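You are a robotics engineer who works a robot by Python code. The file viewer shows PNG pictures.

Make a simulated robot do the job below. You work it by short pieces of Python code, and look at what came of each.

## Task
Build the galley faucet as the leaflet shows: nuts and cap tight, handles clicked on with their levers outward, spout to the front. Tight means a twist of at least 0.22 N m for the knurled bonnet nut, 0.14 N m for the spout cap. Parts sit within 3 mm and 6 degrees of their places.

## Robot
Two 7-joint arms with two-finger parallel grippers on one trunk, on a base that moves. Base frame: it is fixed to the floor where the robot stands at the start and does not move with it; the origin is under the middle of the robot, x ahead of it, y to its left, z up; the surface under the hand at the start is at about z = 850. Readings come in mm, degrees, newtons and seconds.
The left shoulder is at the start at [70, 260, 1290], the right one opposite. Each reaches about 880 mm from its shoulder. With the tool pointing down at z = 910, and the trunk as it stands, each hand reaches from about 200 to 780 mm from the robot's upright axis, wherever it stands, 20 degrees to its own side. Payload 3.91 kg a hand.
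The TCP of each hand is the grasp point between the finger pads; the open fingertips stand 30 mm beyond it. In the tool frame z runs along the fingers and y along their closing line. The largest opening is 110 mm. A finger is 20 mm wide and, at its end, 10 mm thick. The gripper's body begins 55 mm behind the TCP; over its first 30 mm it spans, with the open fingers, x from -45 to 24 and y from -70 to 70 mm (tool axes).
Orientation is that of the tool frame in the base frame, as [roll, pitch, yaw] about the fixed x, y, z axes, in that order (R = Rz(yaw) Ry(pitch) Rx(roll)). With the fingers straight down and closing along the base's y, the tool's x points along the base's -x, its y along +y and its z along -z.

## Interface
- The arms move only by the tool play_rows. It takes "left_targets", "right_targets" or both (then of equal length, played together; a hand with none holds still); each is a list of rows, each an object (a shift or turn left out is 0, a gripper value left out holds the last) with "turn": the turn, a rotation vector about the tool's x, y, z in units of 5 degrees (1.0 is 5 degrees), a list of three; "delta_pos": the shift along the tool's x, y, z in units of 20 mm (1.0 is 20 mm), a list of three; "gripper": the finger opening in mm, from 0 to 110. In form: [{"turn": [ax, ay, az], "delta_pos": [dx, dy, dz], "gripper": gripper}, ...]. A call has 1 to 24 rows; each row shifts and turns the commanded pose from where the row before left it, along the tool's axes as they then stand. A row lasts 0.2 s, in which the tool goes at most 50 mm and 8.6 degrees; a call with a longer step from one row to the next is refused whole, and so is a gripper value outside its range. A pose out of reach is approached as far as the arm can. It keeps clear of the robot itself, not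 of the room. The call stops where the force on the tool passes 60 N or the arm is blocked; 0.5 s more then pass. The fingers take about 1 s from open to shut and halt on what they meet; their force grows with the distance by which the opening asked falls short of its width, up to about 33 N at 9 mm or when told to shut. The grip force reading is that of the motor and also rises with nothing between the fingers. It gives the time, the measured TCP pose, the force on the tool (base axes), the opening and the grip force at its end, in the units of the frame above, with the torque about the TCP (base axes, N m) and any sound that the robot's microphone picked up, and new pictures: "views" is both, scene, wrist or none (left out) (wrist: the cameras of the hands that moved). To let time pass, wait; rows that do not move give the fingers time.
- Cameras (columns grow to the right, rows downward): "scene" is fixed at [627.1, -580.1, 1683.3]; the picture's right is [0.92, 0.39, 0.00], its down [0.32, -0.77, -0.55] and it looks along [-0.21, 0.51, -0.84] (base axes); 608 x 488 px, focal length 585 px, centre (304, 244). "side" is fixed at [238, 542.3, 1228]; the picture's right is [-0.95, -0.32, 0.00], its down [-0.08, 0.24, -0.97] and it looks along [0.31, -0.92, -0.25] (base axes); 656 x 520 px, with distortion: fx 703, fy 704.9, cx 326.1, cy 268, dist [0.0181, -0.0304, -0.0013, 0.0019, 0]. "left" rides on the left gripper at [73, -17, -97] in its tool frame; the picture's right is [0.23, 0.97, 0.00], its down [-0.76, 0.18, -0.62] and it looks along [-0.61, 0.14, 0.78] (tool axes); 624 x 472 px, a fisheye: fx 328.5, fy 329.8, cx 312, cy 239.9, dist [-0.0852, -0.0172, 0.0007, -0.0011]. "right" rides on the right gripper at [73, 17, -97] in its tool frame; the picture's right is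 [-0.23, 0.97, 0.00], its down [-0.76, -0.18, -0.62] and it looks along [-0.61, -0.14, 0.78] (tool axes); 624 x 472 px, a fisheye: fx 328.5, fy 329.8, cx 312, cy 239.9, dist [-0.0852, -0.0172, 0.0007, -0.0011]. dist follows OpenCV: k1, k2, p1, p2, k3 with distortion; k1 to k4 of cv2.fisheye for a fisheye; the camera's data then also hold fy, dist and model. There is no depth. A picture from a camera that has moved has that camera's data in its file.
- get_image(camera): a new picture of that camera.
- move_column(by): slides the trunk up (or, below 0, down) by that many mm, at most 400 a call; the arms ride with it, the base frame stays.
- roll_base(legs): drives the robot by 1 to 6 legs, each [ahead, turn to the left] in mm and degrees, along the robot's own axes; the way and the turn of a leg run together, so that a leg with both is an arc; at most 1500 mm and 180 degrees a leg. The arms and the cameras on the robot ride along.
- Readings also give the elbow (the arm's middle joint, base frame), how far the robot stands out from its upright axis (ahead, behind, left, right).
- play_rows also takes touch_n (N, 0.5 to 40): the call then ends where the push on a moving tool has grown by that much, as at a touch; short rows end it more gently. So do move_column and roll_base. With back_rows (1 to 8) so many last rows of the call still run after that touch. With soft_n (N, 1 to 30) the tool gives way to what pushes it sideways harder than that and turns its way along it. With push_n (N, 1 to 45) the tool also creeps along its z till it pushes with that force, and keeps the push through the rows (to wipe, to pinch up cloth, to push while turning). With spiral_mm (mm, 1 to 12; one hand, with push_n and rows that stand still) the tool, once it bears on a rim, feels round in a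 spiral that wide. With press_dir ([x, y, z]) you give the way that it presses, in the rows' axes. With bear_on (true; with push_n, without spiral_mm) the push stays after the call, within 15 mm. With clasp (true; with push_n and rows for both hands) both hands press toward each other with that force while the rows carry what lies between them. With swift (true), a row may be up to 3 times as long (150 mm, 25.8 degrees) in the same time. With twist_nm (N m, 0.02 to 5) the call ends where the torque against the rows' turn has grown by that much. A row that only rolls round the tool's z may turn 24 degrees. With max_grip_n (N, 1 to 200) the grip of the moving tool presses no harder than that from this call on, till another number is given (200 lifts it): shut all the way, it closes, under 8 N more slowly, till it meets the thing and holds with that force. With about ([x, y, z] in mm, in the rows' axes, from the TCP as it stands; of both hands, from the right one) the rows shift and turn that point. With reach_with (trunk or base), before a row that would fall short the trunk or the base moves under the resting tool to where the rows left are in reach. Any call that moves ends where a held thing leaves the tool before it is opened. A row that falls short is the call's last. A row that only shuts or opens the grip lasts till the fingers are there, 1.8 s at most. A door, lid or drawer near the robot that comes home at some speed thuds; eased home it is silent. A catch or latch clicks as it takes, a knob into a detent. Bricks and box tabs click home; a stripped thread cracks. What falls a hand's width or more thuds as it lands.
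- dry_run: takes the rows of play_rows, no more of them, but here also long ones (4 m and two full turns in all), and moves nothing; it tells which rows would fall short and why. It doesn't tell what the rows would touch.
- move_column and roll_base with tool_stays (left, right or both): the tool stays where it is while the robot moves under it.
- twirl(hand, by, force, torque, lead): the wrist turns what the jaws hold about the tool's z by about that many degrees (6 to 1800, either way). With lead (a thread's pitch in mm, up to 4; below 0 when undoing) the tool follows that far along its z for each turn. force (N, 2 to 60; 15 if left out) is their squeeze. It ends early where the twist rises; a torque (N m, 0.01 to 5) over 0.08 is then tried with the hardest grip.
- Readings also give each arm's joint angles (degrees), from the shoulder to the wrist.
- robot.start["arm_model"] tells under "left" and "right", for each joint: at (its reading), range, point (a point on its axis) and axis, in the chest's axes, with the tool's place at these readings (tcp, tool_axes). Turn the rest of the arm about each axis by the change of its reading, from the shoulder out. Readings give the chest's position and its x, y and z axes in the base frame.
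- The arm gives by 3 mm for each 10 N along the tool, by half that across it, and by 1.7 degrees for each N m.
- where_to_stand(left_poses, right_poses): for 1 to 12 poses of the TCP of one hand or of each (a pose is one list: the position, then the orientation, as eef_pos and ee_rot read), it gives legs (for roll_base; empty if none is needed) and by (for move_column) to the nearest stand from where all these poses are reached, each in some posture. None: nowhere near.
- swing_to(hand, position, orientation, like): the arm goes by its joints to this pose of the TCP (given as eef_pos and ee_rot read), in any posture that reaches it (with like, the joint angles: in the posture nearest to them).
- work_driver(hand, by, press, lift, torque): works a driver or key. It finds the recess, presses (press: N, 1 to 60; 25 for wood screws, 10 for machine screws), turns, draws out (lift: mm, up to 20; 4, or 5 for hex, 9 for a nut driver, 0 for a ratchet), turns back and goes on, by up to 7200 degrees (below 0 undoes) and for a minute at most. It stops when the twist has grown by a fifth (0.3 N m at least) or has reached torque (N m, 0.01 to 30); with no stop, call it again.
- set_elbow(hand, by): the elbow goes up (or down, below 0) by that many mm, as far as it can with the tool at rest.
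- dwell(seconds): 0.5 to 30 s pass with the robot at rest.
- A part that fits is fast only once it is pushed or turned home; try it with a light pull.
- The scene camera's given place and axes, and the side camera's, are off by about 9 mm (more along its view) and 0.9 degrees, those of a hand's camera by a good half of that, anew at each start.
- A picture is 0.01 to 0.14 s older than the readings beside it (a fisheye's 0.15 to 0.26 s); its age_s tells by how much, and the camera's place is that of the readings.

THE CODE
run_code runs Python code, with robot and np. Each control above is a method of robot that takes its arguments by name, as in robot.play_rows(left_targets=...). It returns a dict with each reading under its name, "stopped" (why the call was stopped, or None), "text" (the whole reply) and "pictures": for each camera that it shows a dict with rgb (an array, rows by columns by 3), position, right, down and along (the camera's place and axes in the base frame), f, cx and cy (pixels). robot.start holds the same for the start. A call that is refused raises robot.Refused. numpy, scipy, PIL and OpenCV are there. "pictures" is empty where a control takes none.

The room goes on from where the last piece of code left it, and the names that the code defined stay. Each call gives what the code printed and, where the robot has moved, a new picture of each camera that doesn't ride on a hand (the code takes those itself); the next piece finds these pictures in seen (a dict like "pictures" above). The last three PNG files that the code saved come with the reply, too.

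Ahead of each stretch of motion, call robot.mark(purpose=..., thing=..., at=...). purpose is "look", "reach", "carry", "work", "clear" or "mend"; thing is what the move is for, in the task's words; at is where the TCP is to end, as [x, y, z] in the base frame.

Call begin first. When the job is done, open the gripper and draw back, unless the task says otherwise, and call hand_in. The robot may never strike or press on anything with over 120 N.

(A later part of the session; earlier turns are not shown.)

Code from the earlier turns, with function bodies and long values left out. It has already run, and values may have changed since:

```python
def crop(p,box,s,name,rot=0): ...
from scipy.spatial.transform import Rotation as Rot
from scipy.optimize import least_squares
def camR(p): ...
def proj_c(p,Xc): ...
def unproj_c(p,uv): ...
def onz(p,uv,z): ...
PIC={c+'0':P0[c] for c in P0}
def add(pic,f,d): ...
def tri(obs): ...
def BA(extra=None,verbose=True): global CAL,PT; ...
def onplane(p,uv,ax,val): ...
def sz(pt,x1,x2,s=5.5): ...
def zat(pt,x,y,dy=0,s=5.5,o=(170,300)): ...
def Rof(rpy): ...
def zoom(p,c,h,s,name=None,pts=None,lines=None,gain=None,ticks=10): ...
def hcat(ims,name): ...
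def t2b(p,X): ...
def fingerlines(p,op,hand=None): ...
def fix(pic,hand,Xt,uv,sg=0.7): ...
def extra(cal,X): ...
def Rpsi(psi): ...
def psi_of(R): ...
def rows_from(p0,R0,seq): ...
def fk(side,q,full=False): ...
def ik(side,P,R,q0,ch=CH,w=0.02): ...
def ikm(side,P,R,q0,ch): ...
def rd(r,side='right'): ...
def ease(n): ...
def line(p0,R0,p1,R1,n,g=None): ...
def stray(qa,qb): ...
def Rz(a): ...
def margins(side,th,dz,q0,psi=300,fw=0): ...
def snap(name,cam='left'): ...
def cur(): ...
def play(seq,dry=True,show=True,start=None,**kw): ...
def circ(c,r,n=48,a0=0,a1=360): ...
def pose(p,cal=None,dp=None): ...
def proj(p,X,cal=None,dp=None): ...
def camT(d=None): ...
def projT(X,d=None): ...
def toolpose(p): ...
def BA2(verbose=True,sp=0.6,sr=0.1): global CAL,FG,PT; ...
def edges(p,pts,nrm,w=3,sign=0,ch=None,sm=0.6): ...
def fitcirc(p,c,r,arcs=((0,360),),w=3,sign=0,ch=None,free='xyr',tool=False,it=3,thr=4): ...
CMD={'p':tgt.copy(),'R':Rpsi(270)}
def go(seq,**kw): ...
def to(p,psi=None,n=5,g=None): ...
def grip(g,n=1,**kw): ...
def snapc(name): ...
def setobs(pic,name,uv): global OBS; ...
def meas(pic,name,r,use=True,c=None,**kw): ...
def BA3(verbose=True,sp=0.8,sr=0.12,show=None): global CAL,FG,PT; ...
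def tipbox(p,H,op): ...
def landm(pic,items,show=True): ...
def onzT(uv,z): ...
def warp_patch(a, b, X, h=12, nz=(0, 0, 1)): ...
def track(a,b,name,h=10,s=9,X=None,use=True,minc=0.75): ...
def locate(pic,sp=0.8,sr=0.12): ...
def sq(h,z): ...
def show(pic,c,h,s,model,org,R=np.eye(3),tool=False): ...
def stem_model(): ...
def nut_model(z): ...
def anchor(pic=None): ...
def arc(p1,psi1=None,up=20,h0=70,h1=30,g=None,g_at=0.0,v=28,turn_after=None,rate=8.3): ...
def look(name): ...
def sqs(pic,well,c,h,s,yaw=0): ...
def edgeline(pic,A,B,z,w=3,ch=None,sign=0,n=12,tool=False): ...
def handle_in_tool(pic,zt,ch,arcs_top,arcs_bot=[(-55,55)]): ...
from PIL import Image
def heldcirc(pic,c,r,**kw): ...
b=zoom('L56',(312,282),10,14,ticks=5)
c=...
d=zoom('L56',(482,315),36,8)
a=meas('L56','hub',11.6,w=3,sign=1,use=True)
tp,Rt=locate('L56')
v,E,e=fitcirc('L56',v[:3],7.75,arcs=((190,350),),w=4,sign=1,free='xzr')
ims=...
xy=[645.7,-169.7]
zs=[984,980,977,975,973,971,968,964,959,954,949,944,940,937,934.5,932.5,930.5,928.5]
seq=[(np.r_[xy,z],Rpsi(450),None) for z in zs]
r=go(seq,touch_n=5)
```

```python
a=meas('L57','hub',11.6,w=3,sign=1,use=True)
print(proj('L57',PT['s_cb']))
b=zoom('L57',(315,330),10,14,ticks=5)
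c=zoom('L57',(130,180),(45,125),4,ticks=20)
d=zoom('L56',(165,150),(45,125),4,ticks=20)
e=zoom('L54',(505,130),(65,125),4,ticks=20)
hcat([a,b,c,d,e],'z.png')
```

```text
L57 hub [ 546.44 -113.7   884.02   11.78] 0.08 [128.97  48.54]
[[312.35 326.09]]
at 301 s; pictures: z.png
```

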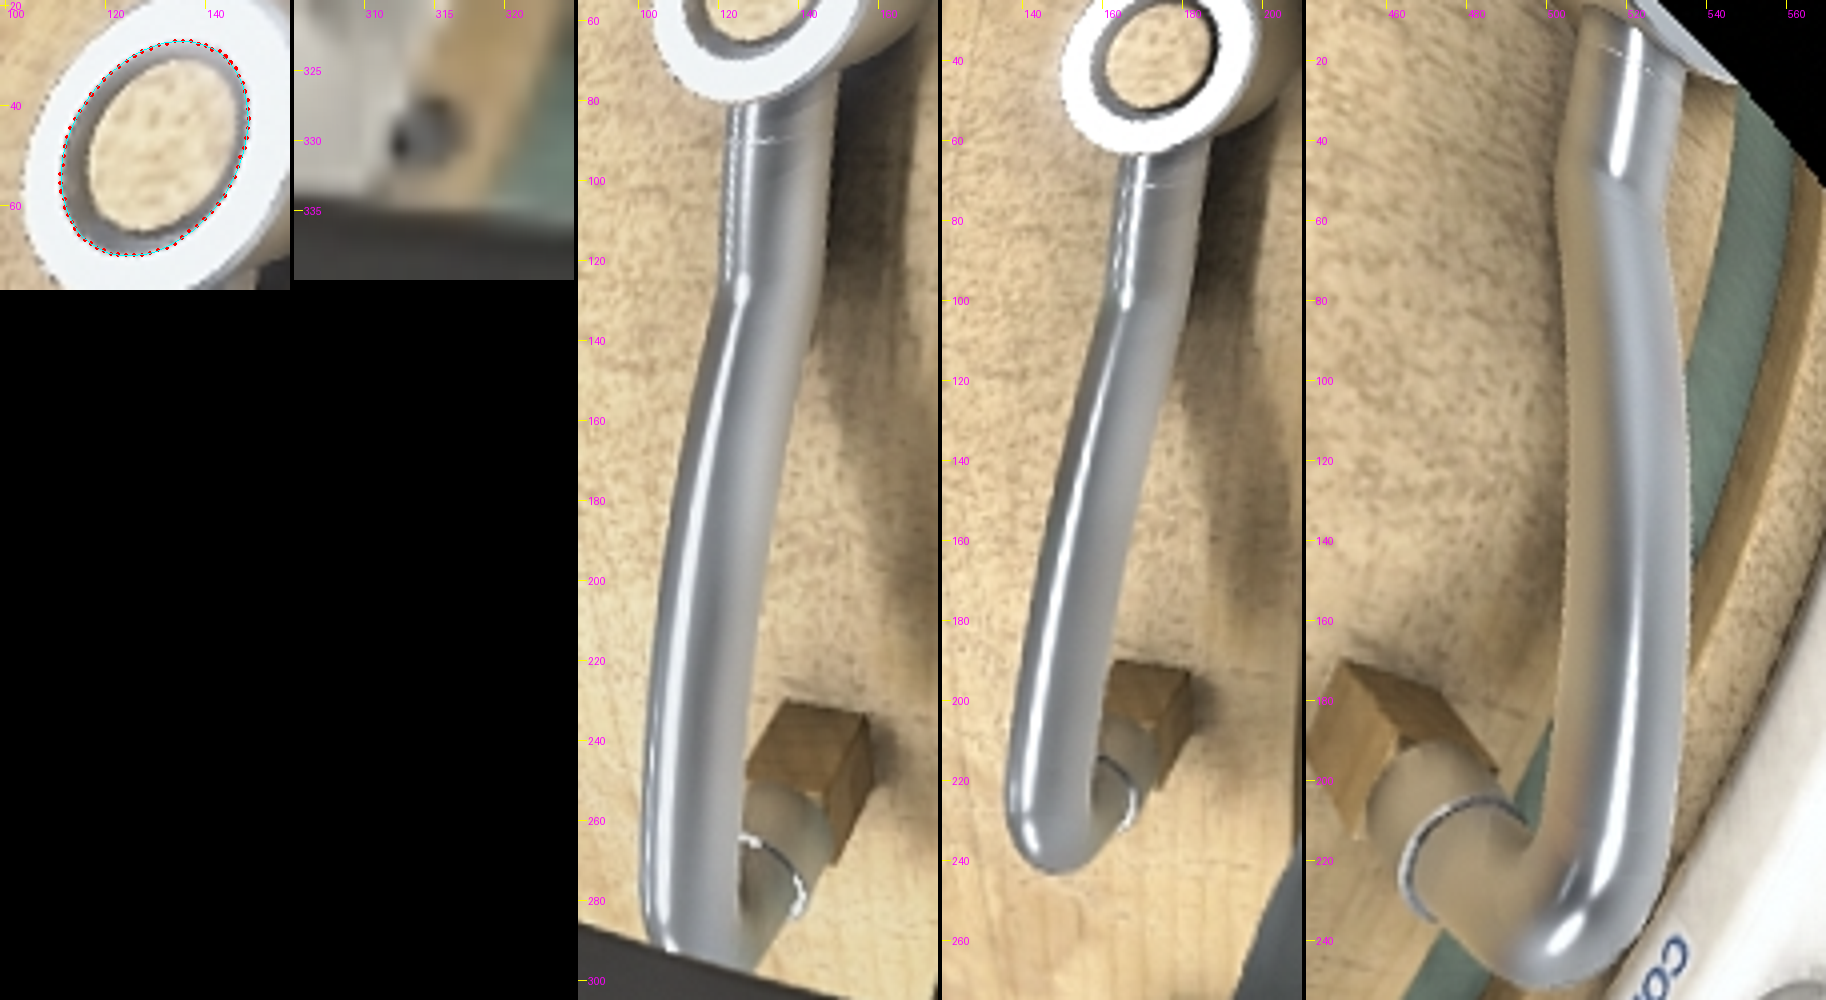

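```python
setobs('L57','s_cb',(314.3,329.4))
tp,Rt=locate('L57')
# tube silhouettes by hand: (row, left col, right col)
sil={'L57':[(160,113.3,138.3),(200,105.5,130.8),(240,101.8,127.2)],'L56':[(130,153.5,174),(170,143.3,164.5),(210,137.3,159)],'L54':[(90,504.8,532.5),(130,505.2,535.5),(180,502.8,535)]}
def rays(pic,uv):
    t,R=pose(PIC[pic]); d=unproj_c(PIC[pic],np.array(uv,float))@R.T; return t,d/np.linalg.norm(d,axis=1)[:,None]
def f(x):
    A=np.array([x[0],-160,x[1]]);B=np.array([x[2],-230,x[3]]);u=(B-A)/np.linalg.norm(B-A);o=[]
    for k,S in sil.items():
        t,d=rays(k,[(c,r_) for r_,a,b in S for c in (a,b)])
        n=np.cross(d,u);n/=np.linalg.norm(n,axis=1)[:,None]
        o+=list(np.abs(n@(A-t))-x[4])
    return np.array(o)
s=least_squares(f,[547.6,885,547.6,920,6.5]); print(s.x,s.fun.round(2))
print('dir from hub',np.degrees(np.arctan2(-230+113.06,s.x[2]-547.58)),np.degrees(np.arctan2(-70,s.x[2]-s.x[0])))
```

```text
L57 tool [ 645.26 -170.06  930.69] [179.99   0.02  89.54] sd [0.36 0.28 0.39] res [0.3 0.6]
[547.6  873.37 547.63 917.66   7.69] [-0.29 -0.27  0.37 -0.6   0.14 -0.02 -0.87  0.13  0.11 -0.38 -0.24  0.48  0.12  0.15  0.39  0.18  0.27  0.33]
dir from hub -89.9776744540104 -89.9811722397427
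at 301 s; pictures: none, as the robot has not moved
```

```python
CMD['p']=np.array([645.3,-170.0,931.4]); CMD['R']=Rpsi(psi_of(Rt))
robot.mark(purpose='clear',thing='orange ring',at=[645.3,-170,985])
r=grip(49)
robot.mark(purpose='reach',thing='spout',at=[547.6,-113.1,894])
seq=arc([547.6,-113.3,924],450,up=50,h0=30,h1=70,v=26)
for p,R,g in seq: print(p)
```

```text
t=302.2 pos=[644.8, -169.7, 931.5] rot=[-180.0, -0.1, 89.9] F=[0.3, -0.8, -0.2] T=[0.0, -0.02, 0.0] op=49.5 gf=0.0 q=[95.1, 36.5, -120.3, 83.3, -63.3, 7.2, 93.3] stop=None
   >> left joints allow a turn about the tool's z of: [270.0, -80.0]
[ 645.3  -170.    941.16]
[ 645.3  -170.    957.66]
[ 645.3 -170.   979.9]
[ 629.56 -160.86  995.01]
[ 605.01 -146.62  992.98]
[ 581.89 -133.2   983.02]
[ 563.52 -122.54  967.49]
[ 552.44 -116.11  949.44]
[ 548.25 -113.68  933.72]
[ 547.6 -113.3  924. ]
at 302 s; pictures: scene, side
```

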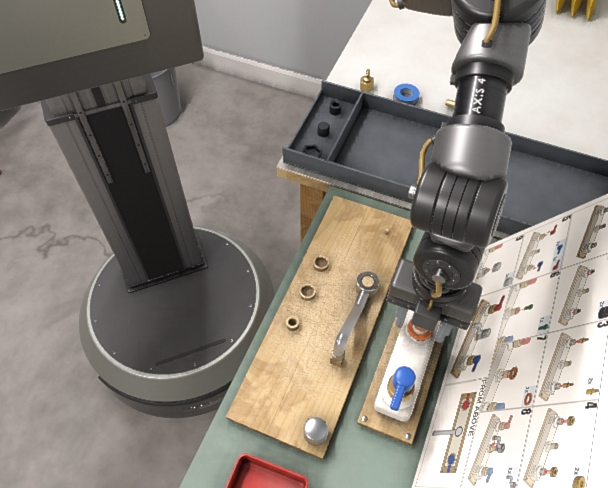

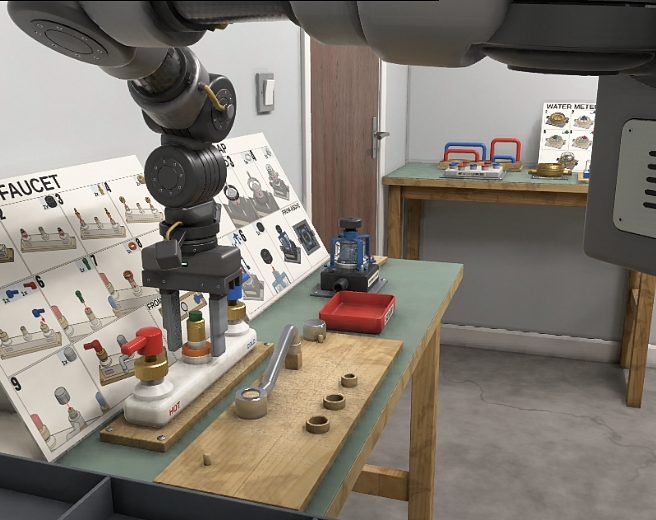

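```python
r=go(seq); rd(r,'left')
look('L58')
Image.fromarray(PIC['L58']['rgb']).resize((1248,944)).save('L58.png')
a=meas('L58','hub',11.6,w=5,sign=1,use=True)
hcat([a],'z.png')
for k in ['s_hf','s_hb','s_cf','s_cb','cap']: print(k,proj('L58',PT[k]))
```

```text
t=304.6 pos=[548.4, -113.2, 925.4] rot=[-179.6, 0.1, 90.3] F=[0.6, -0.6, -0.5] T=[0.02, 0.0, 0.01] op=49.5 gf=0.1 q=[94.8, 43.7, -119.3, 111.1, -64.1, -5.5, 111.5] stop=None
   >> left joints allow a turn about the tool's z of: [290.0, -60.0]
t=304.6 pos=[548.4, -113.2, 925.4] rot=[-179.6, 0.1, 90.3] F=[0.6, -0.6, -0.5] T=[0.02, 0.0, 0.01] op=49.5 gf=0.1 q=[94.8, 43.7, -119.3, 111.1, -64.1, -5.5, 111.5] stop=None
   >> left joints allow a turn about the tool's z of: [290.0, -60.0]
L58 cam in tool [ 71.35 -16.4  -96.74] False
   cam-derived tool [ 549.02 -114.71  924.77] reading [ 548.5 -113.1  925.4] cmd [ 547.6 -113.3  924. ]
L58 hub [ 547.4  -114.33  884.02   11.53] 0.17 [308.36 183.69]
s_hf [[475.16  53.86]]
s_hb [[550.89 104.53]]
s_cf [[332.47 370.  ]]
s_cb [[392.97 373.16]]
cap [[267.58 401.08]]
at 305 s; pictures: scene, side, L58.png, z.png
```

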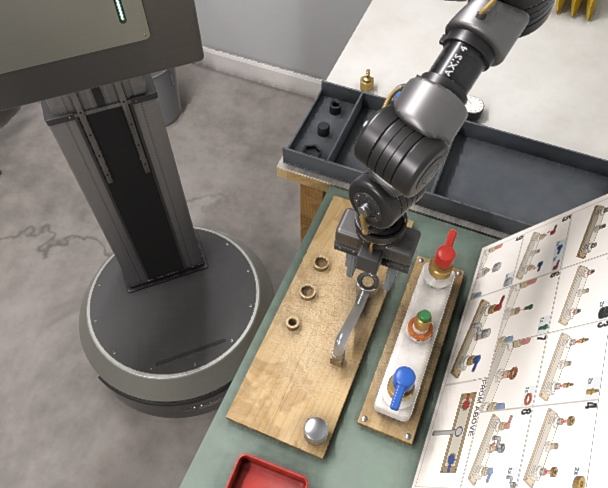

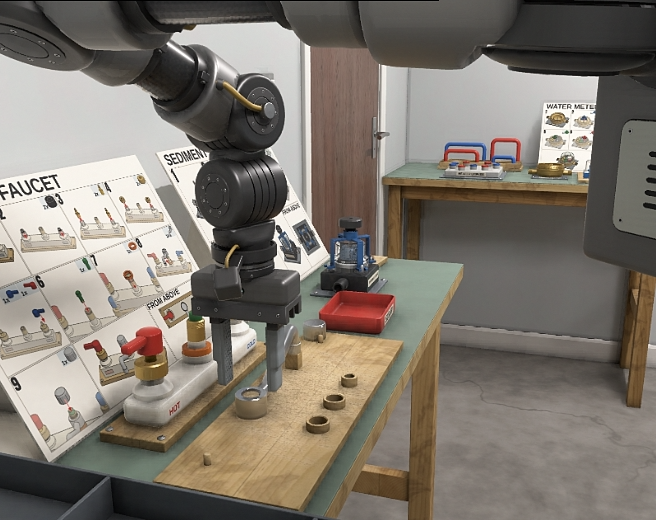

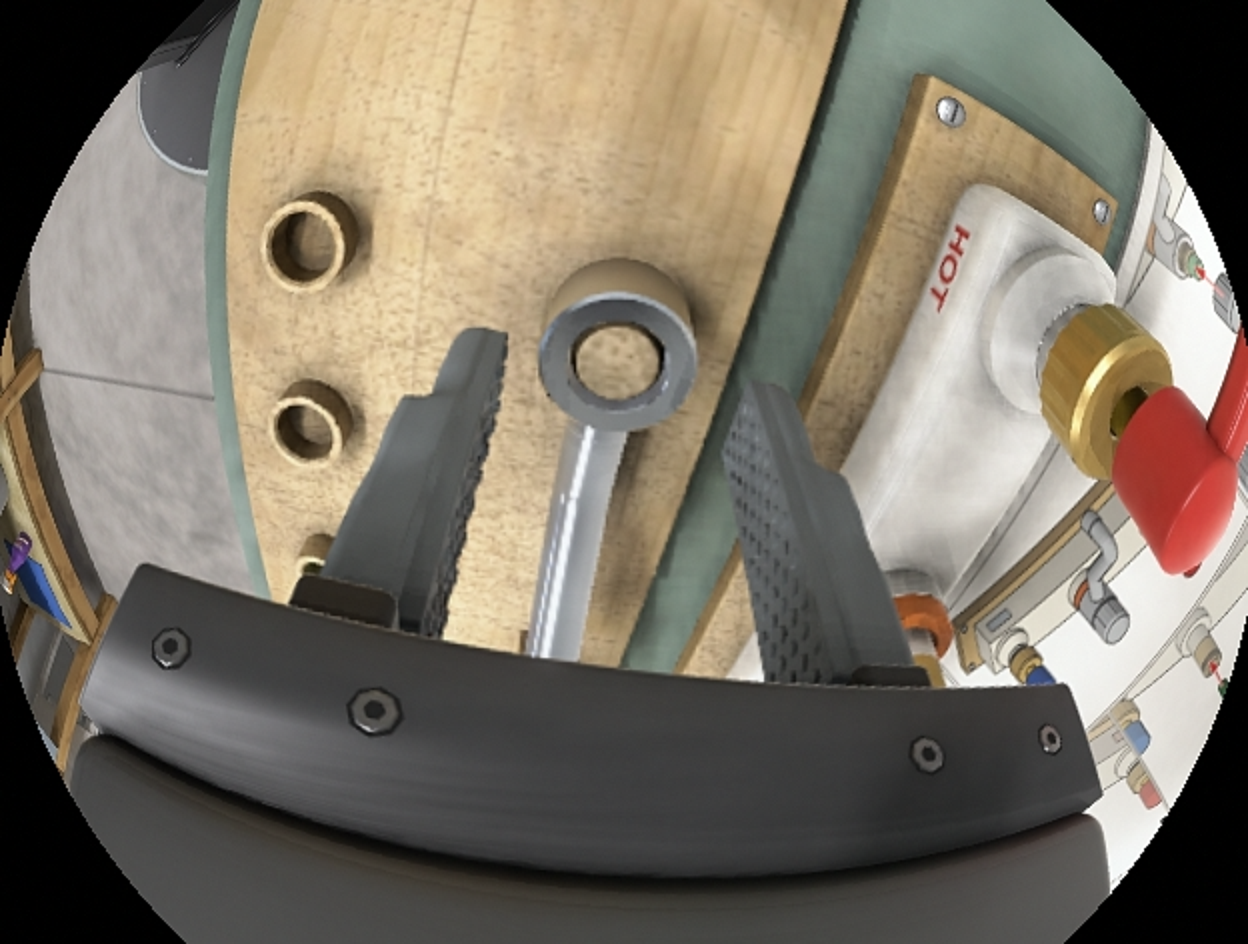

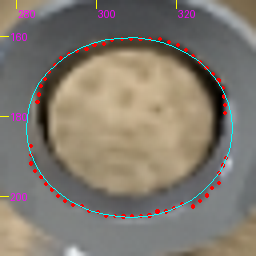

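```python
b=meas('L58','hub',17.5,w=3,use=False,c=[547.4,-114.3,884],ch=[-1,0,1],sign=-1,arcs=((-70,250),))
c=zoom('L58',(475,56),11,12,ticks=5); d=zoom('L58',(551,106),11,12,ticks=5)
hcat([b,c,d],'z.png')
```

```text
L58 hub [ 547.59 -113.7   884.     17.84] 0.09 [309.07 182.56]
at 305 s; pictures: z.png
```

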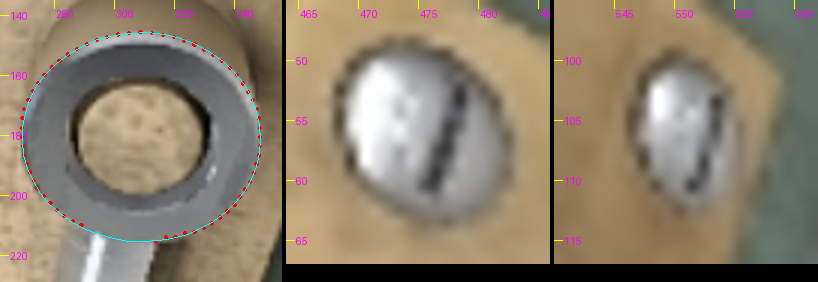

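```python
setobs('L58','s_hf',(475.3,56.0)); setobs('L58','s_hb',(550.7,105.8))
tp,Rt=locate('L58')
CMD['p']=tp.copy(); CMD['R']=(Rot.from_matrix([Rt,PIC['L58']['Rt']]).mean()).as_matrix()
print(Rot.from_matrix(CMD['R']).as_euler('xyz',degrees=True))
tg=np.array([547.55,-113.3,894.0])
assert np.linalg.norm(tp[:2]-tg[:2])<3
r=go(to(tg,450,n=5),touch_n=6); rd(r,'left')
if r['stopped'] is None:
    look('L59a')
    Image.fromarray(PIC['L59a']['rgb']).resize((1248,944)).save('L59.png')
    v,a=heldcirc('L59a',[0,0,10],17.8,w=5,ch=[-1,0,1],sign=-1); hcat([a],'z.png')
```

```text
L58 tool [ 549.12 -113.76  924.33] [-179.56    0.26   90.2 ] sd [0.24 0.28 0.28] res [0.3 0.5 0.5]
[-179.58    0.23   90.25]
t=306.7 pos=[546.5, -112.1, 894.2] rot=[179.9, 0.2, 90.3] F=[0.1, 0.7, -0.5] T=[0.02, -0.03, -0.03] op=49.5 gf=0.0 q=[90.7, 42.8, -119.7, 108.8, -61.9, -8.6, 110.1] stop=None
   >> left joints allow a turn about the tool's z of: [280.0, -60.0]
t=306.7 pos=[546.5, -112.1, 894.2] rot=[179.9, 0.2, 90.3] F=[0.1, 0.7, -0.5] T=[0.02, -0.03, -0.03] op=49.5 gf=0.0 q=[90.7, 42.8, -119.7, 108.8, -61.9, -8.6, 110.1] stop=None
   >> left joints allow a turn about the tool's z of: [280.0, -60.0]
L59a cam in tool [ 71.34 -15.95 -98.18] False
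   cam-derived tool [ 547.3  -113.19  894.98] reading [ 546.3 -111.9  894.4] cmd [ 547.55 -113.3   894.  ]
L59a held [-0.04  0.63 10.   17.87] 0.11 [312.54 225.81]
at 307 s; pictures: scene, side, L59.png, z.png
```

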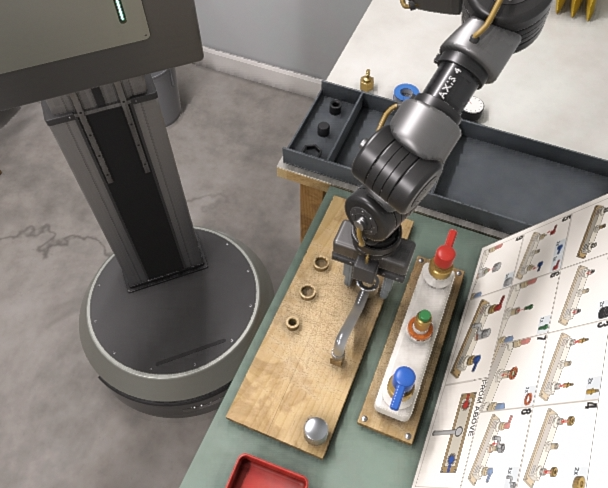

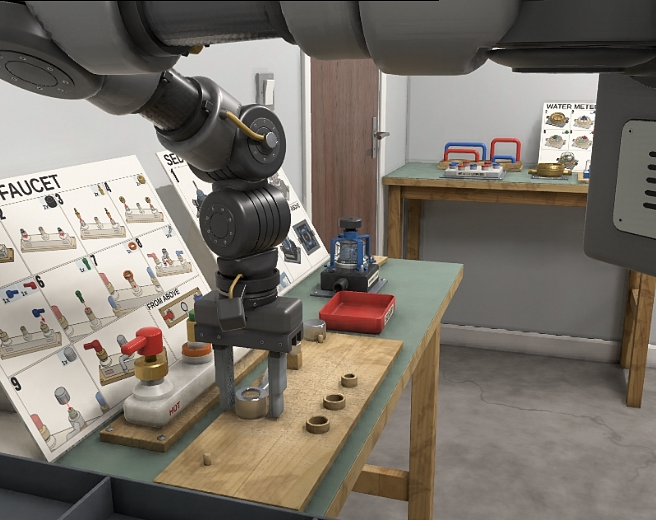

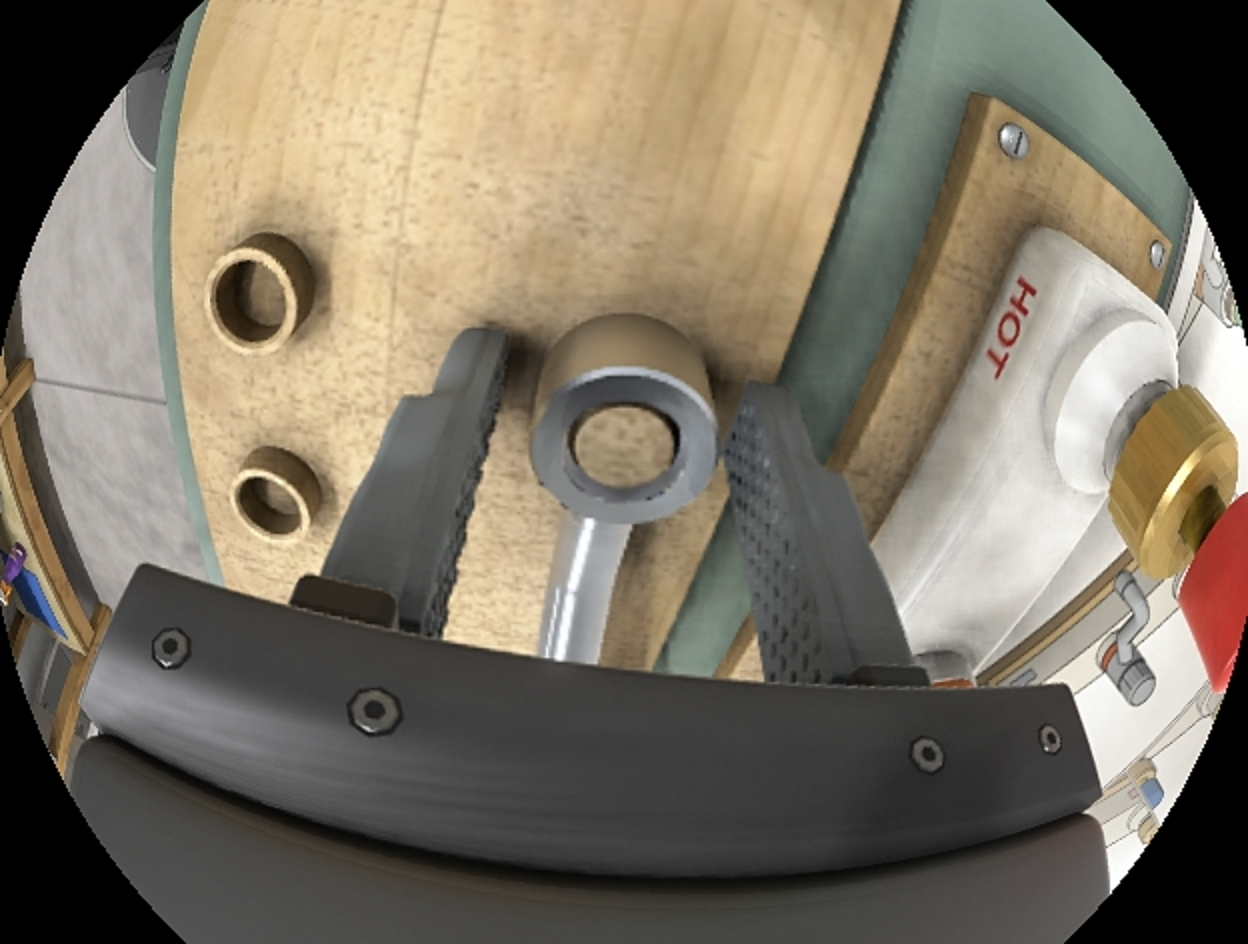

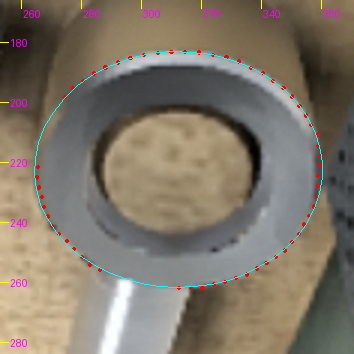

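```python
r=grip(24)
look('L59')
v,a=heldcirc('L59',[0,0,10],17.8,w=5,ch=[-1,0,1],sign=-1,arcs=((-60,60),(130,230)))
hcat([a],'z.png')
seq=arc([645.6,-170.9,992],360,up=34,h0=90,h1=25,turn_after=36,rate=7.5)
for p,R,g in seq:
    tip=p+R@np.array([-140,0,0]); print(p,psi_of(R),'nozzle',tip[:2],p[2]-14)
```

```text
t=307.8 pos=[546.4, -112.0, 894.4] rot=[179.9, 0.2, 90.3] F=[-0.2, 0.2, -0.2] T=[0.03, -0.02, 0.02] op=34.6 gf=33.2 q=[90.7, 42.8, -119.7, 108.8, -61.9, -8.6, 110.0] stop=None
   >> left joints allow a turn about the tool's z of: [280.0, -60.0]
L59 cam in tool [ 71.44 -16.05 -98.18] False
   cam-derived tool [ 547.33 -113.31  895.  ] reading [ 546.4 -112.1  894.4] cmd [ 547.55 -113.3   894.  ]
L59 held [-0.08 -0.05 10.   17.91] 0.05 [310.72 225.57]
[ 547.55 -113.3   898.38] 450.0 nozzle [ 547.55 -253.3 ] 884.3818520484979
[ 547.55 -113.3   904.85] 450.0 nozzle [ 547.55 -253.3 ] 890.851189425869
[ 547.55 -113.3   913.31] 450.0 nozzle [ 547.55 -253.3 ] 899.3123821207286
[ 547.55 -113.3   923.61] 450.0 nozzle [ 547.55 -253.3 ] 909.6092786057972
[ 547.79 -113.44  935.52] 446.51162790697674 nozzle [ 539.27 -253.18] 921.5231203649555
[ 549.48 -114.43  948.65] 439.5348837209302 nozzle [ 524.05 -252.11] 934.6475169946042
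[ 553.37 -116.72  962.24] 432.5581395348837 nozzle [ 511.41 -250.28] 948.237958642588
[ 559.91 -120.56  975.23] 425.5813953488372 nozzle [ 502.03 -248.04] 961.226508622612
[ 568.97 -125.89  986.48] 418.6046511627907 nozzle [ 496.04 -245.39] 972.4833649339845
[ 579.89 -132.3   995.26] 411.62790697674416 nozzle [ 492.98 -242.06] 981.2645465943748
[ 591.75 -139.26 1001.38] 404.6511627906977 nozzle [ 492.15 -237.65] 987.3825191664616
[ 603.7  -146.28 1005.02] 397.6744186046512 nozzle [ 492.89 -231.85] 991.0209290048447
[ 615.07 -152.97 1006.49] 390.69767441860466 nozzle [ 494.69 -224.44] 992.4909097147777
[ 625.33 -158.99 1006.1 ] 383.72093023255815 nozzle [ 497.16 -215.31] 992.1012845696066
[ 634.03 -164.1  1004.1 ] 376.74418604651163 nozzle [ 499.97 -204.44] 990.1031484870869
[ 640.68 -168.01 1000.68] 369.7674418604651 nozzle [ 502.71 -191.76] 986.6805967831987
[ 644.61 -170.32  996.18] 362.7906976744186 nozzle [ 504.77 -177.13] 982.175197375525
[ 645.6 -170.9  992. ] 360.0 nozzle [ 505.6 -170.9] 978.0
at 308 s; pictures: scene, side, z.png
```

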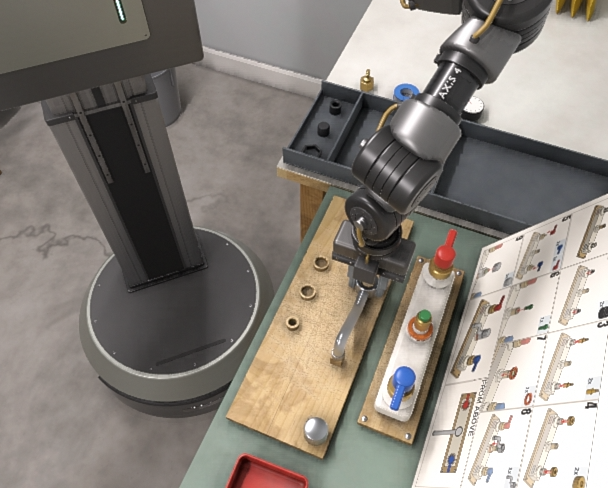

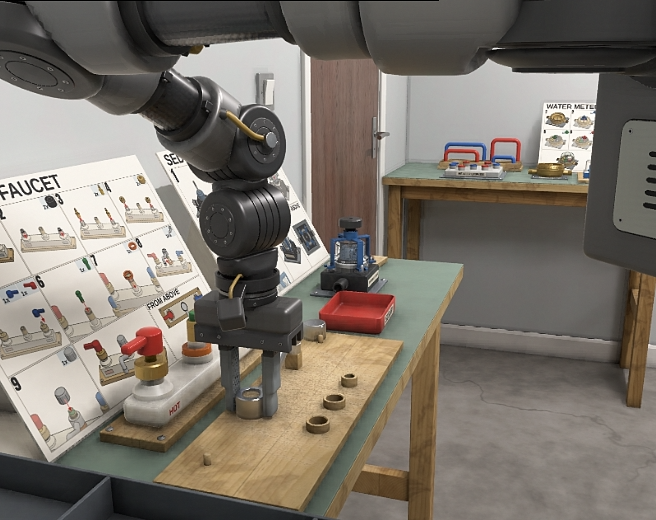

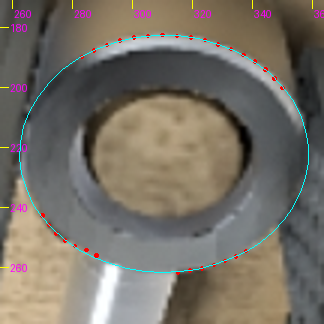

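```python
robot.mark(purpose='carry',thing='spout',at=[646.2,-170.9,941.5])
seq=arc([646.2,-170.9,993],360.2,up=34,h0=90,h1=25,turn_after=36,rate=7.5)
r=go(seq); rd(r,'left')
look('L60')
Image.fromarray(PIC['L60']['rgb']).resize((1248,944)).save('L60.png')
v,a=heldcirc('L60',[0,0,10],17.8,w=4,arcs=((-60,60),(130,230)))
snap('S60','side'); b=zoom('S60',(230,300),(90,60),5)
hcat([a,b],'z.png')
for k in ['s_hf','s_hb','s_cf','s_cb','cap']: print(k,proj('L60',PT[k]))
```

```text
t=312.4 pos=[644.0, -171.3, 992.7] rot=[-179.9, 0.0, 0.4] F=[0.4, -0.1, -0.7] T=[0.01, -0.04, 0.02] op=34.6 gf=33.1 q=[103.9, 36.5, -123.4, 87.7, -65.5, 12.0, 6.8] stop=None
   >> left joints allow a turn about the tool's z of: [180.0, -170.0]
t=312.4 pos=[644.0, -171.3, 992.7] rot=[-179.9, 0.0, 0.4] F=[0.4, -0.1, -0.7] T=[0.01, -0.04, 0.02] op=34.6 gf=33.1 q=[103.9, 36.5, -123.4, 87.7, -65.5, 12.0, 6.8] stop=None
   >> left joints allow a turn about the tool's z of: [180.0, -170.0]
L60 cam in tool [ 73.04 -15.63 -97.47] False
   cam-derived tool [ 643.82 -172.05  992.74] reading [ 643.6 -171.1  992.8] cmd [ 646.2 -170.9  993. ]
L60 held [-0.98  0.08 10.   17.18] 0.09 [310.54 227.56]
s_hf [[130.54 137.39]]
s_hb [[135.72  63.38]]
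s_cf [[464.07 201.45]]
s_cb [[492.19 136.92]]
cap [[481.38 273.11]]
at 313 s; pictures: scene, side, L60.png, z.png
```

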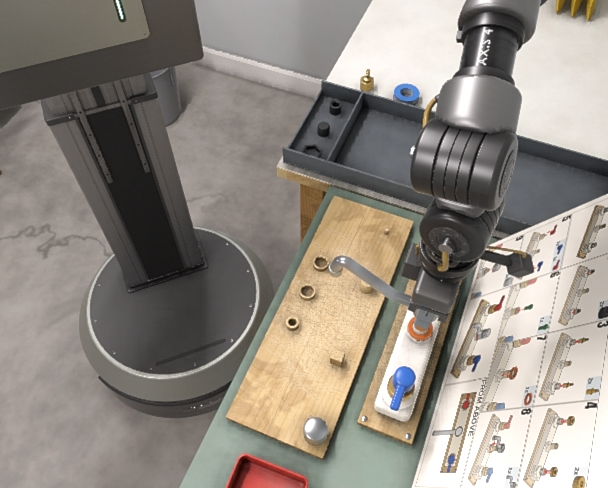

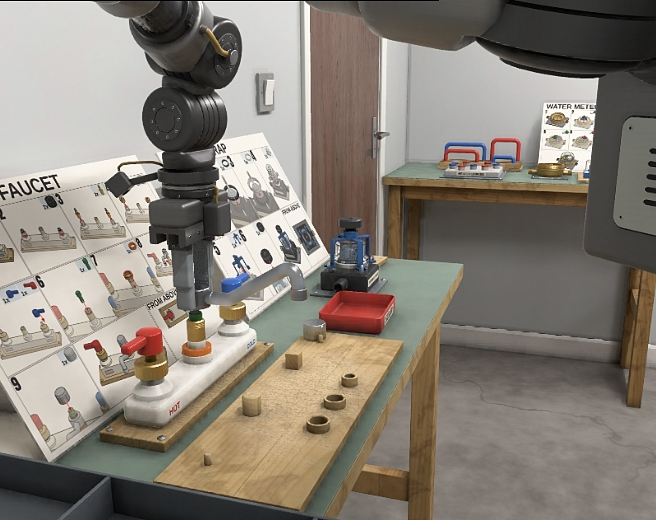

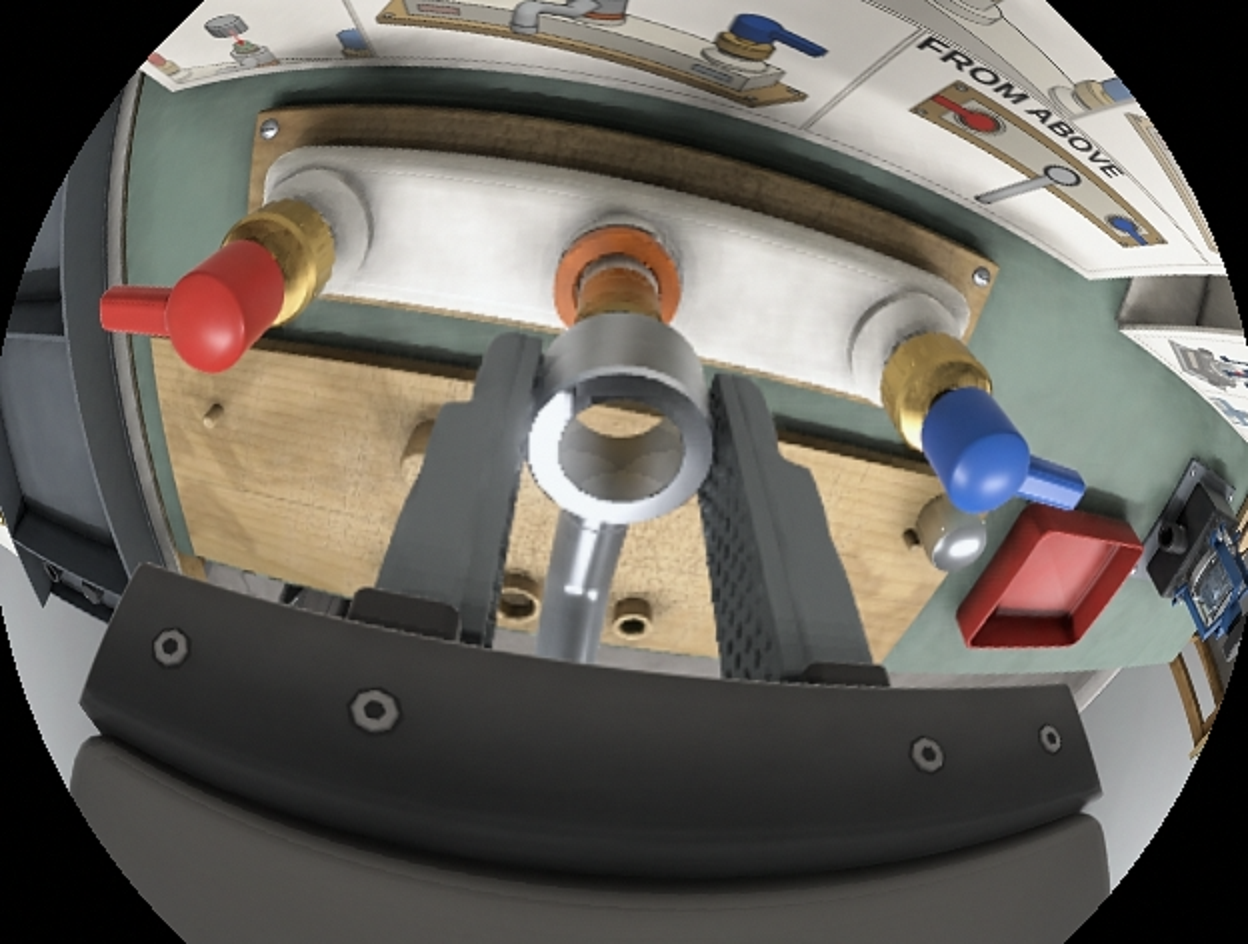

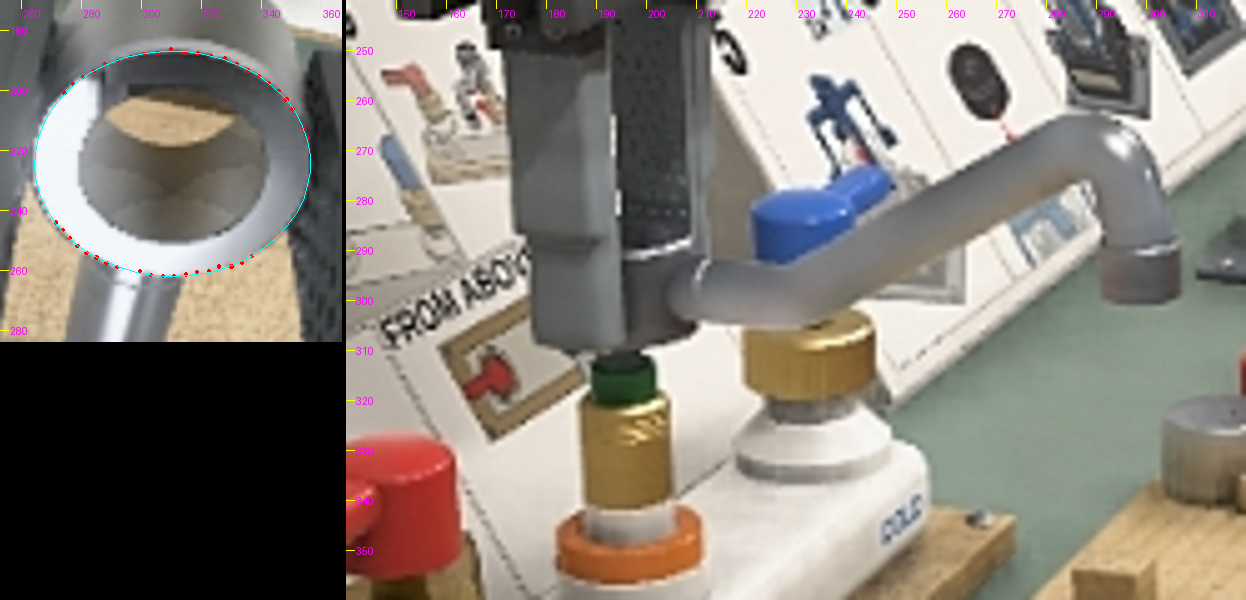

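```python
c=zoom('L60',(135,64),10,12,ticks=5); d=zoom('L60',(491,138),10,12,ticks=5)
v1,a=heldcirc('L60',[-0.8,0,10],11.6,w=3,arcs=((80,280),),sign=1)
v,E,e=fitcirc('L60',[645.6,-170.9,907.3],18.2,arcs=((-110,110),),w=4,ch=[1,0,-1],sign=-1,free='xy'); print(v,e)
b=zoom('L60',(309,140),40,6,pts=E,lines=[proj('L60',circ([645.6,-170.9,918],11)),proj('L60',circ(v[:3],v[3]))])
hcat([c,d,a,b],'z.png')
```

```text
L60 held [-0.78  0.08 10.   11.8 ] 0.09 [310.66 227.13]
[ 646.27 -169.98  907.3    18.2 ] 0.22983874296530082
at 313 s; pictures: z.png
```

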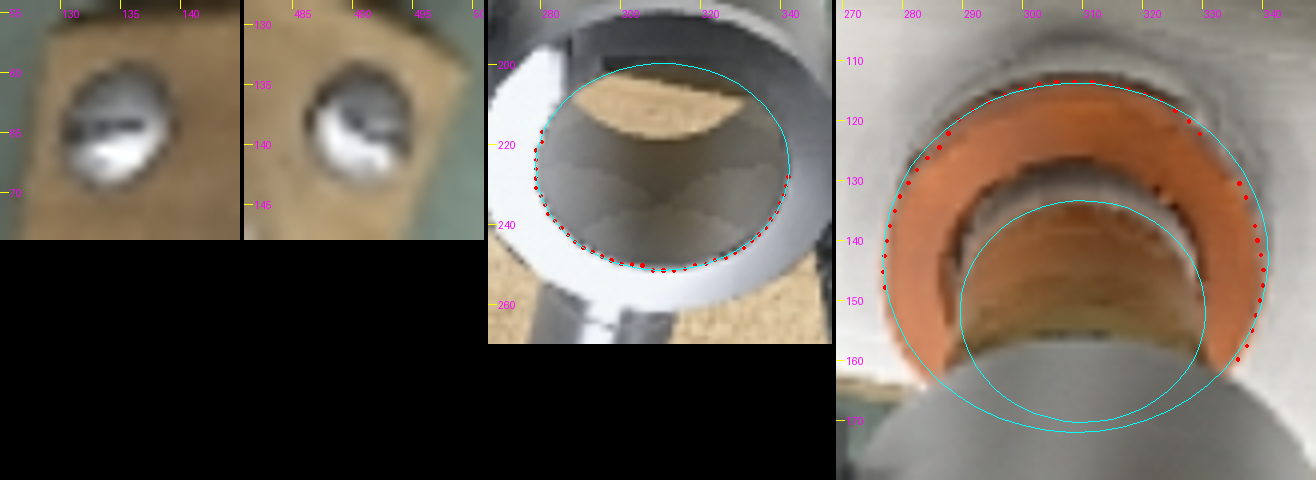

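```python
setobs('L60','s_hb',(134.7,64.5)); setobs('L60','s_cb',(490.9,138.3))
tp,Rt=locate('L60')
v,E,e=fitcirc('L60',[645.6,-170.9,918],11.0,arcs=((-60,60),),w=3,ch=[1,0,-1],sign=-1,free='xy'); print(v,e)
b=zoom('L60',(309,140),40,8,pts=E,lines=[proj('L60',circ([645.6,-170.9,918],11))],name='z.png')
print('hub centre',tp+Rt@np.array([-0.8,0.05,34]))
```

```text
L60 tool [ 644.82 -172.39  992.56] [-179.86   -0.05    0.32] sd [0.36 0.44 0.3 ] res [0.1 0.1]
[ 646.35 -170.97  918.     11.  ] 0.060332853128253205
hub centre [ 644.05 -172.36  958.56]
at 313 s; pictures: z.png
```

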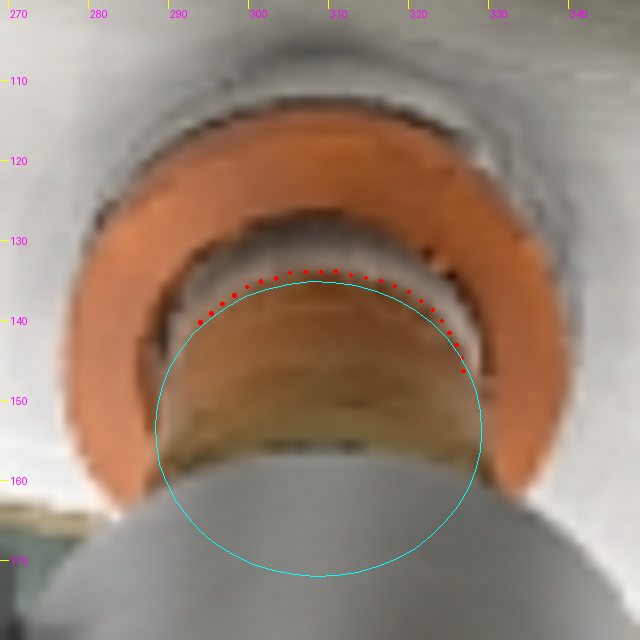

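```python
CMD['p']=tp.copy()
xy=np.array([646.6,-171.0])
zs=[990,986,982,979.5,977.5,975.5,973.5,971,968,964,959,954,949,946,943.5,941.5,939.5,937.5,936]
seq=[(np.r_[xy if i else (xy+tp[:2])/2,z],Rpsi(360.2),None) for i,z in enumerate(zs)]
r=go(seq,touch_n=5); rd(r,'left')
look('L61')
Image.fromarray(PIC['L61']['rgb']).resize((1248,944)).save('L61.png')
snap('S61','side'); zoom('S61',(240,335),(90,50),6,name='z.png')
```

```text
t=317.2 pos=[645.2, -169.0, 942.3] rot=[180.0, 0.1, 0.4] F=[-2.2, -1.8, 0.3] T=[-0.07, 0.02, 0.01] op=34.6 gf=32.7 q=[97.7, 35.9, -123.7, 84.3, -61.5, 9.0, 5.2] stop=stopped in row 19 (left hand): the force on the tool changed by as much as was asked; the commanded pose now lies on the row's line, as far along as the tool got
   >> left joints allow a turn about the tool's z of: [180.0, -170.0]
   >> stopped in row 19 (left hand): the force on the tool changed by as much as was asked; the commanded pose now lies on the row's line, as far along as the tool got
t=317.2 pos=[645.2, -169.0, 942.3] rot=[180.0, 0.1, 0.4] F=[-2.2, -1.8, 0.3] T=[-0.07, 0.02, 0.01] op=34.6 gf=32.7 q=[97.7, 35.9, -123.7, 84.3, -61.5, 9.0, 5.2] stop=stopped in row 19 (left hand): the force on the tool changed by as much as was asked; the commanded pose now lies on the row's line, as far along as the tool got
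   >> left joints allow a turn about the tool's z of: [180.0, -170.0]
   >> stopped in row 19 (left hand): the force on the tool changed by as much as was asked; the commanded pose now lies on the row's line, as far along as the tool got
L61 cam in tool [ 73.35 -13.66 -98.53] False
   cam-derived tool [ 645.77 -172.44  943.38] reading [ 645.2 -169.   942.3] cmd [ 646.6 -171.   936. ]
at 318 s; pictures: scene, side, L61.png, z.png
```

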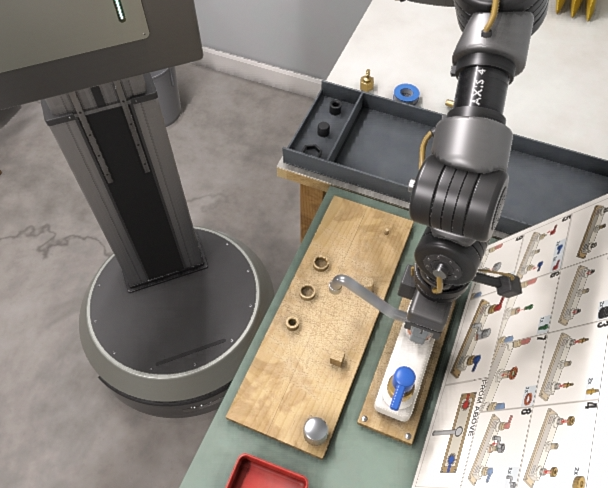

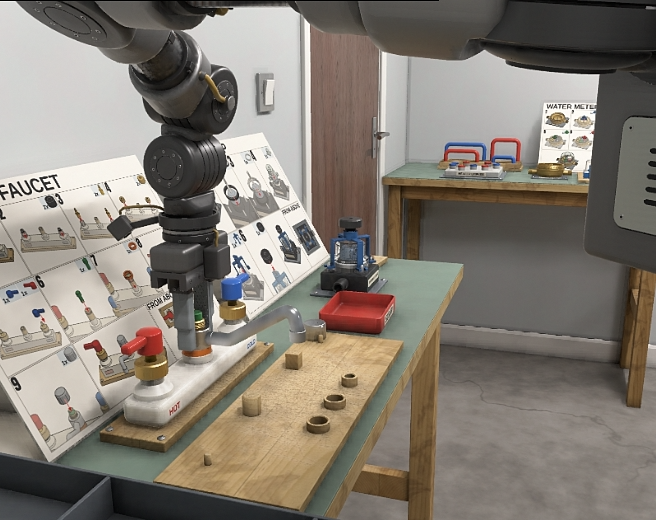

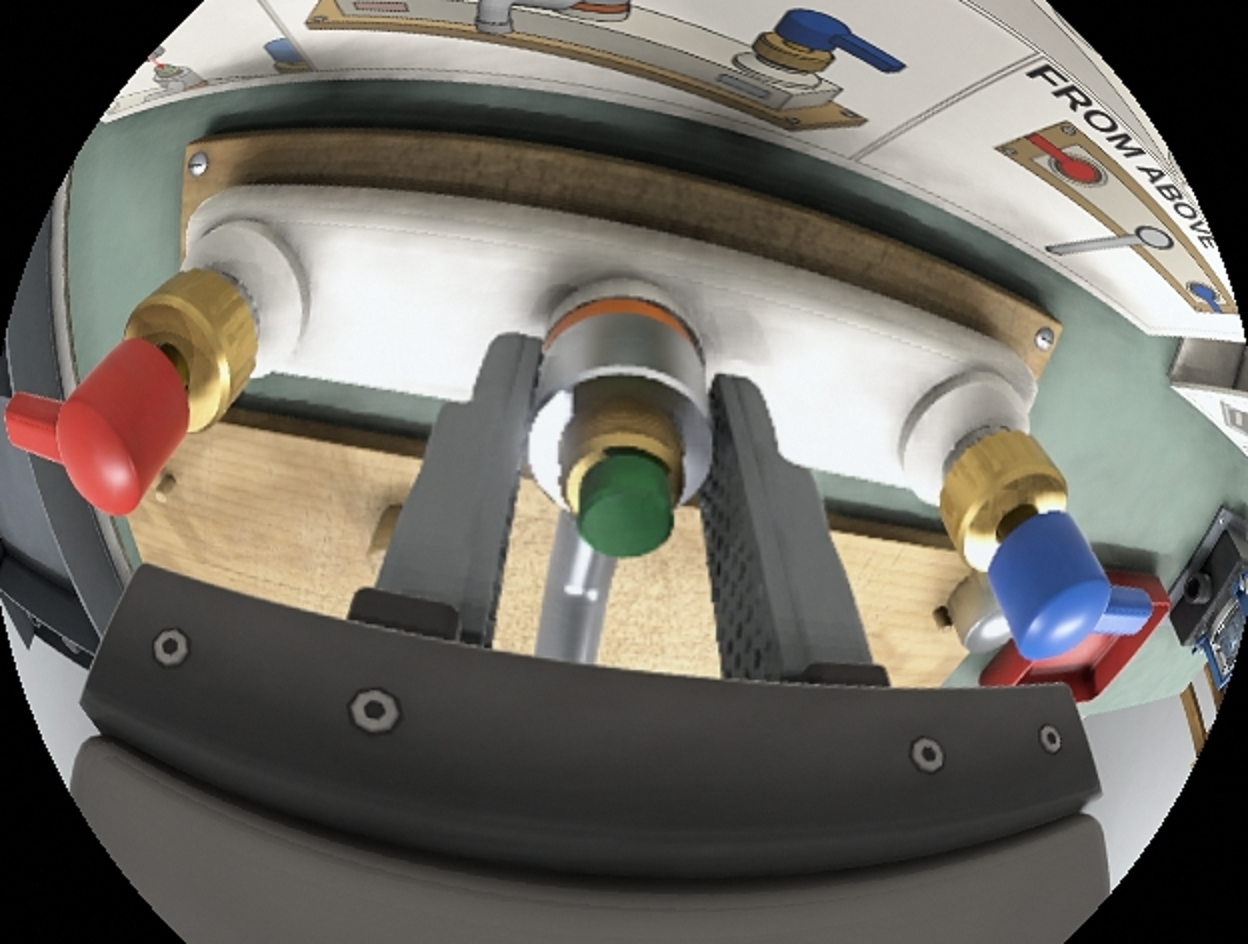

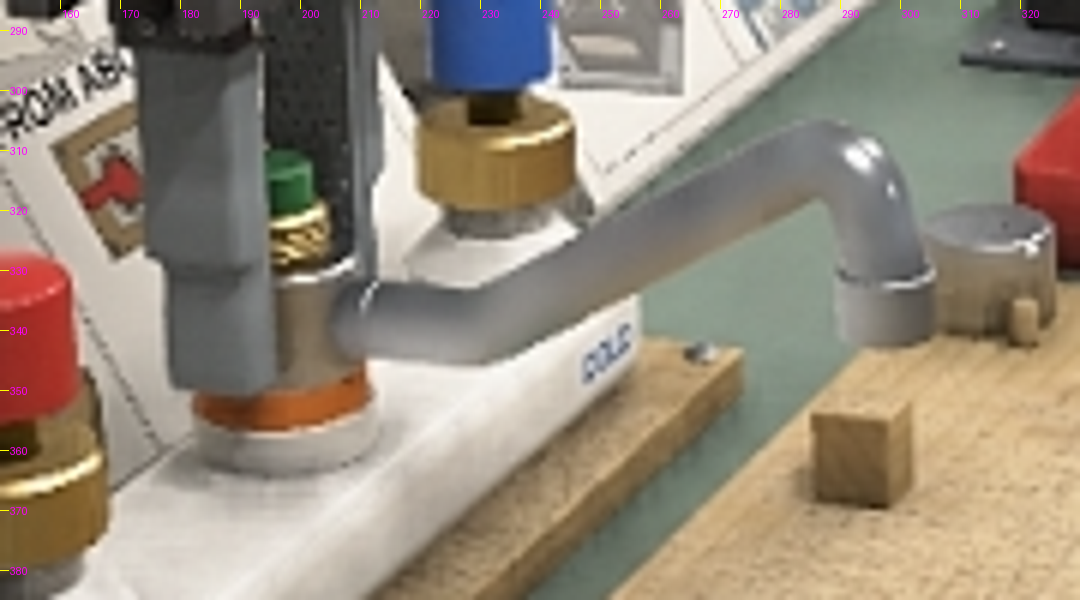

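```python
print(proj('L61',PT['s_hb']),proj('L61',PT['s_cb']))
c=zoom('L61',(99,82),10,12,ticks=5); d=zoom('L61',(522,169),10,12,ticks=5); hcat([c,d],'z.png')
setobs('L61','s_hb',(99.0,81.8)); setobs('L61','s_cb',(522.2,169.3))
tp,Rt=locate('L61')
print('hub bottom z',tp[2]-34.3)
CMD['p']=(tp*2+PIC['L61']['tcp'])/3; CMD['R']=Rpsi(360.3)
seq=arc([557.65,-358.4,926],480,up=50,h0=70,h1=130,turn_after=45)
for p,R,g in seq: print(p,psi_of(R))
```

```text
[[99.17 80.44]] [[520.17 165.41]]

 L61 tool [ 646.66 -171.19  941.37] [179.98   0.06   0.39] sd [0.29 0.45 0.26] res [0.2 0.2]
hub bottom z 907.0746376165943
[ 646.17 -170.46  948.66] 360.3
[ 646.17 -170.46  958.83] 360.3
[ 646.17 -170.46  972.06] 360.3
[ 646.17 -170.46  988.15] 364.3167785234899
[ 644.73 -173.53 1006.26] 372.3503355704698
[ 638.81 -186.08 1021.5 ] 380.38389261744965
[ 630.12 -204.55 1031.  ] 388.4174496644295
[ 620.13 -225.74 1035.56] 396.4510067114094
[ 609.62 -248.06 1035.95] 404.48456375838924
[ 599.09 -270.42 1032.57] 412.5181208053691
[ 589.   -291.84 1025.61] 420.551677852349
[ 579.82 -311.32 1015.31] 428.58523489932884
[ 572.03 -327.88 1002.1 ] 436.6187919463087
[ 565.99 -340.69  986.87] 444.65234899328857
[ 561.85 -349.48  971.  ] 452.6859060402685
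[ 559.4  -354.69  956.  ] 460.7194630872483
[ 558.19 -357.25  943.08] 468.75302013422817
[ 557.74 -358.21  932.97] 476.78657718120803
[ 557.65 -358.4   926.  ] 479.99999999999994
at 318 s; pictures: z.png
```

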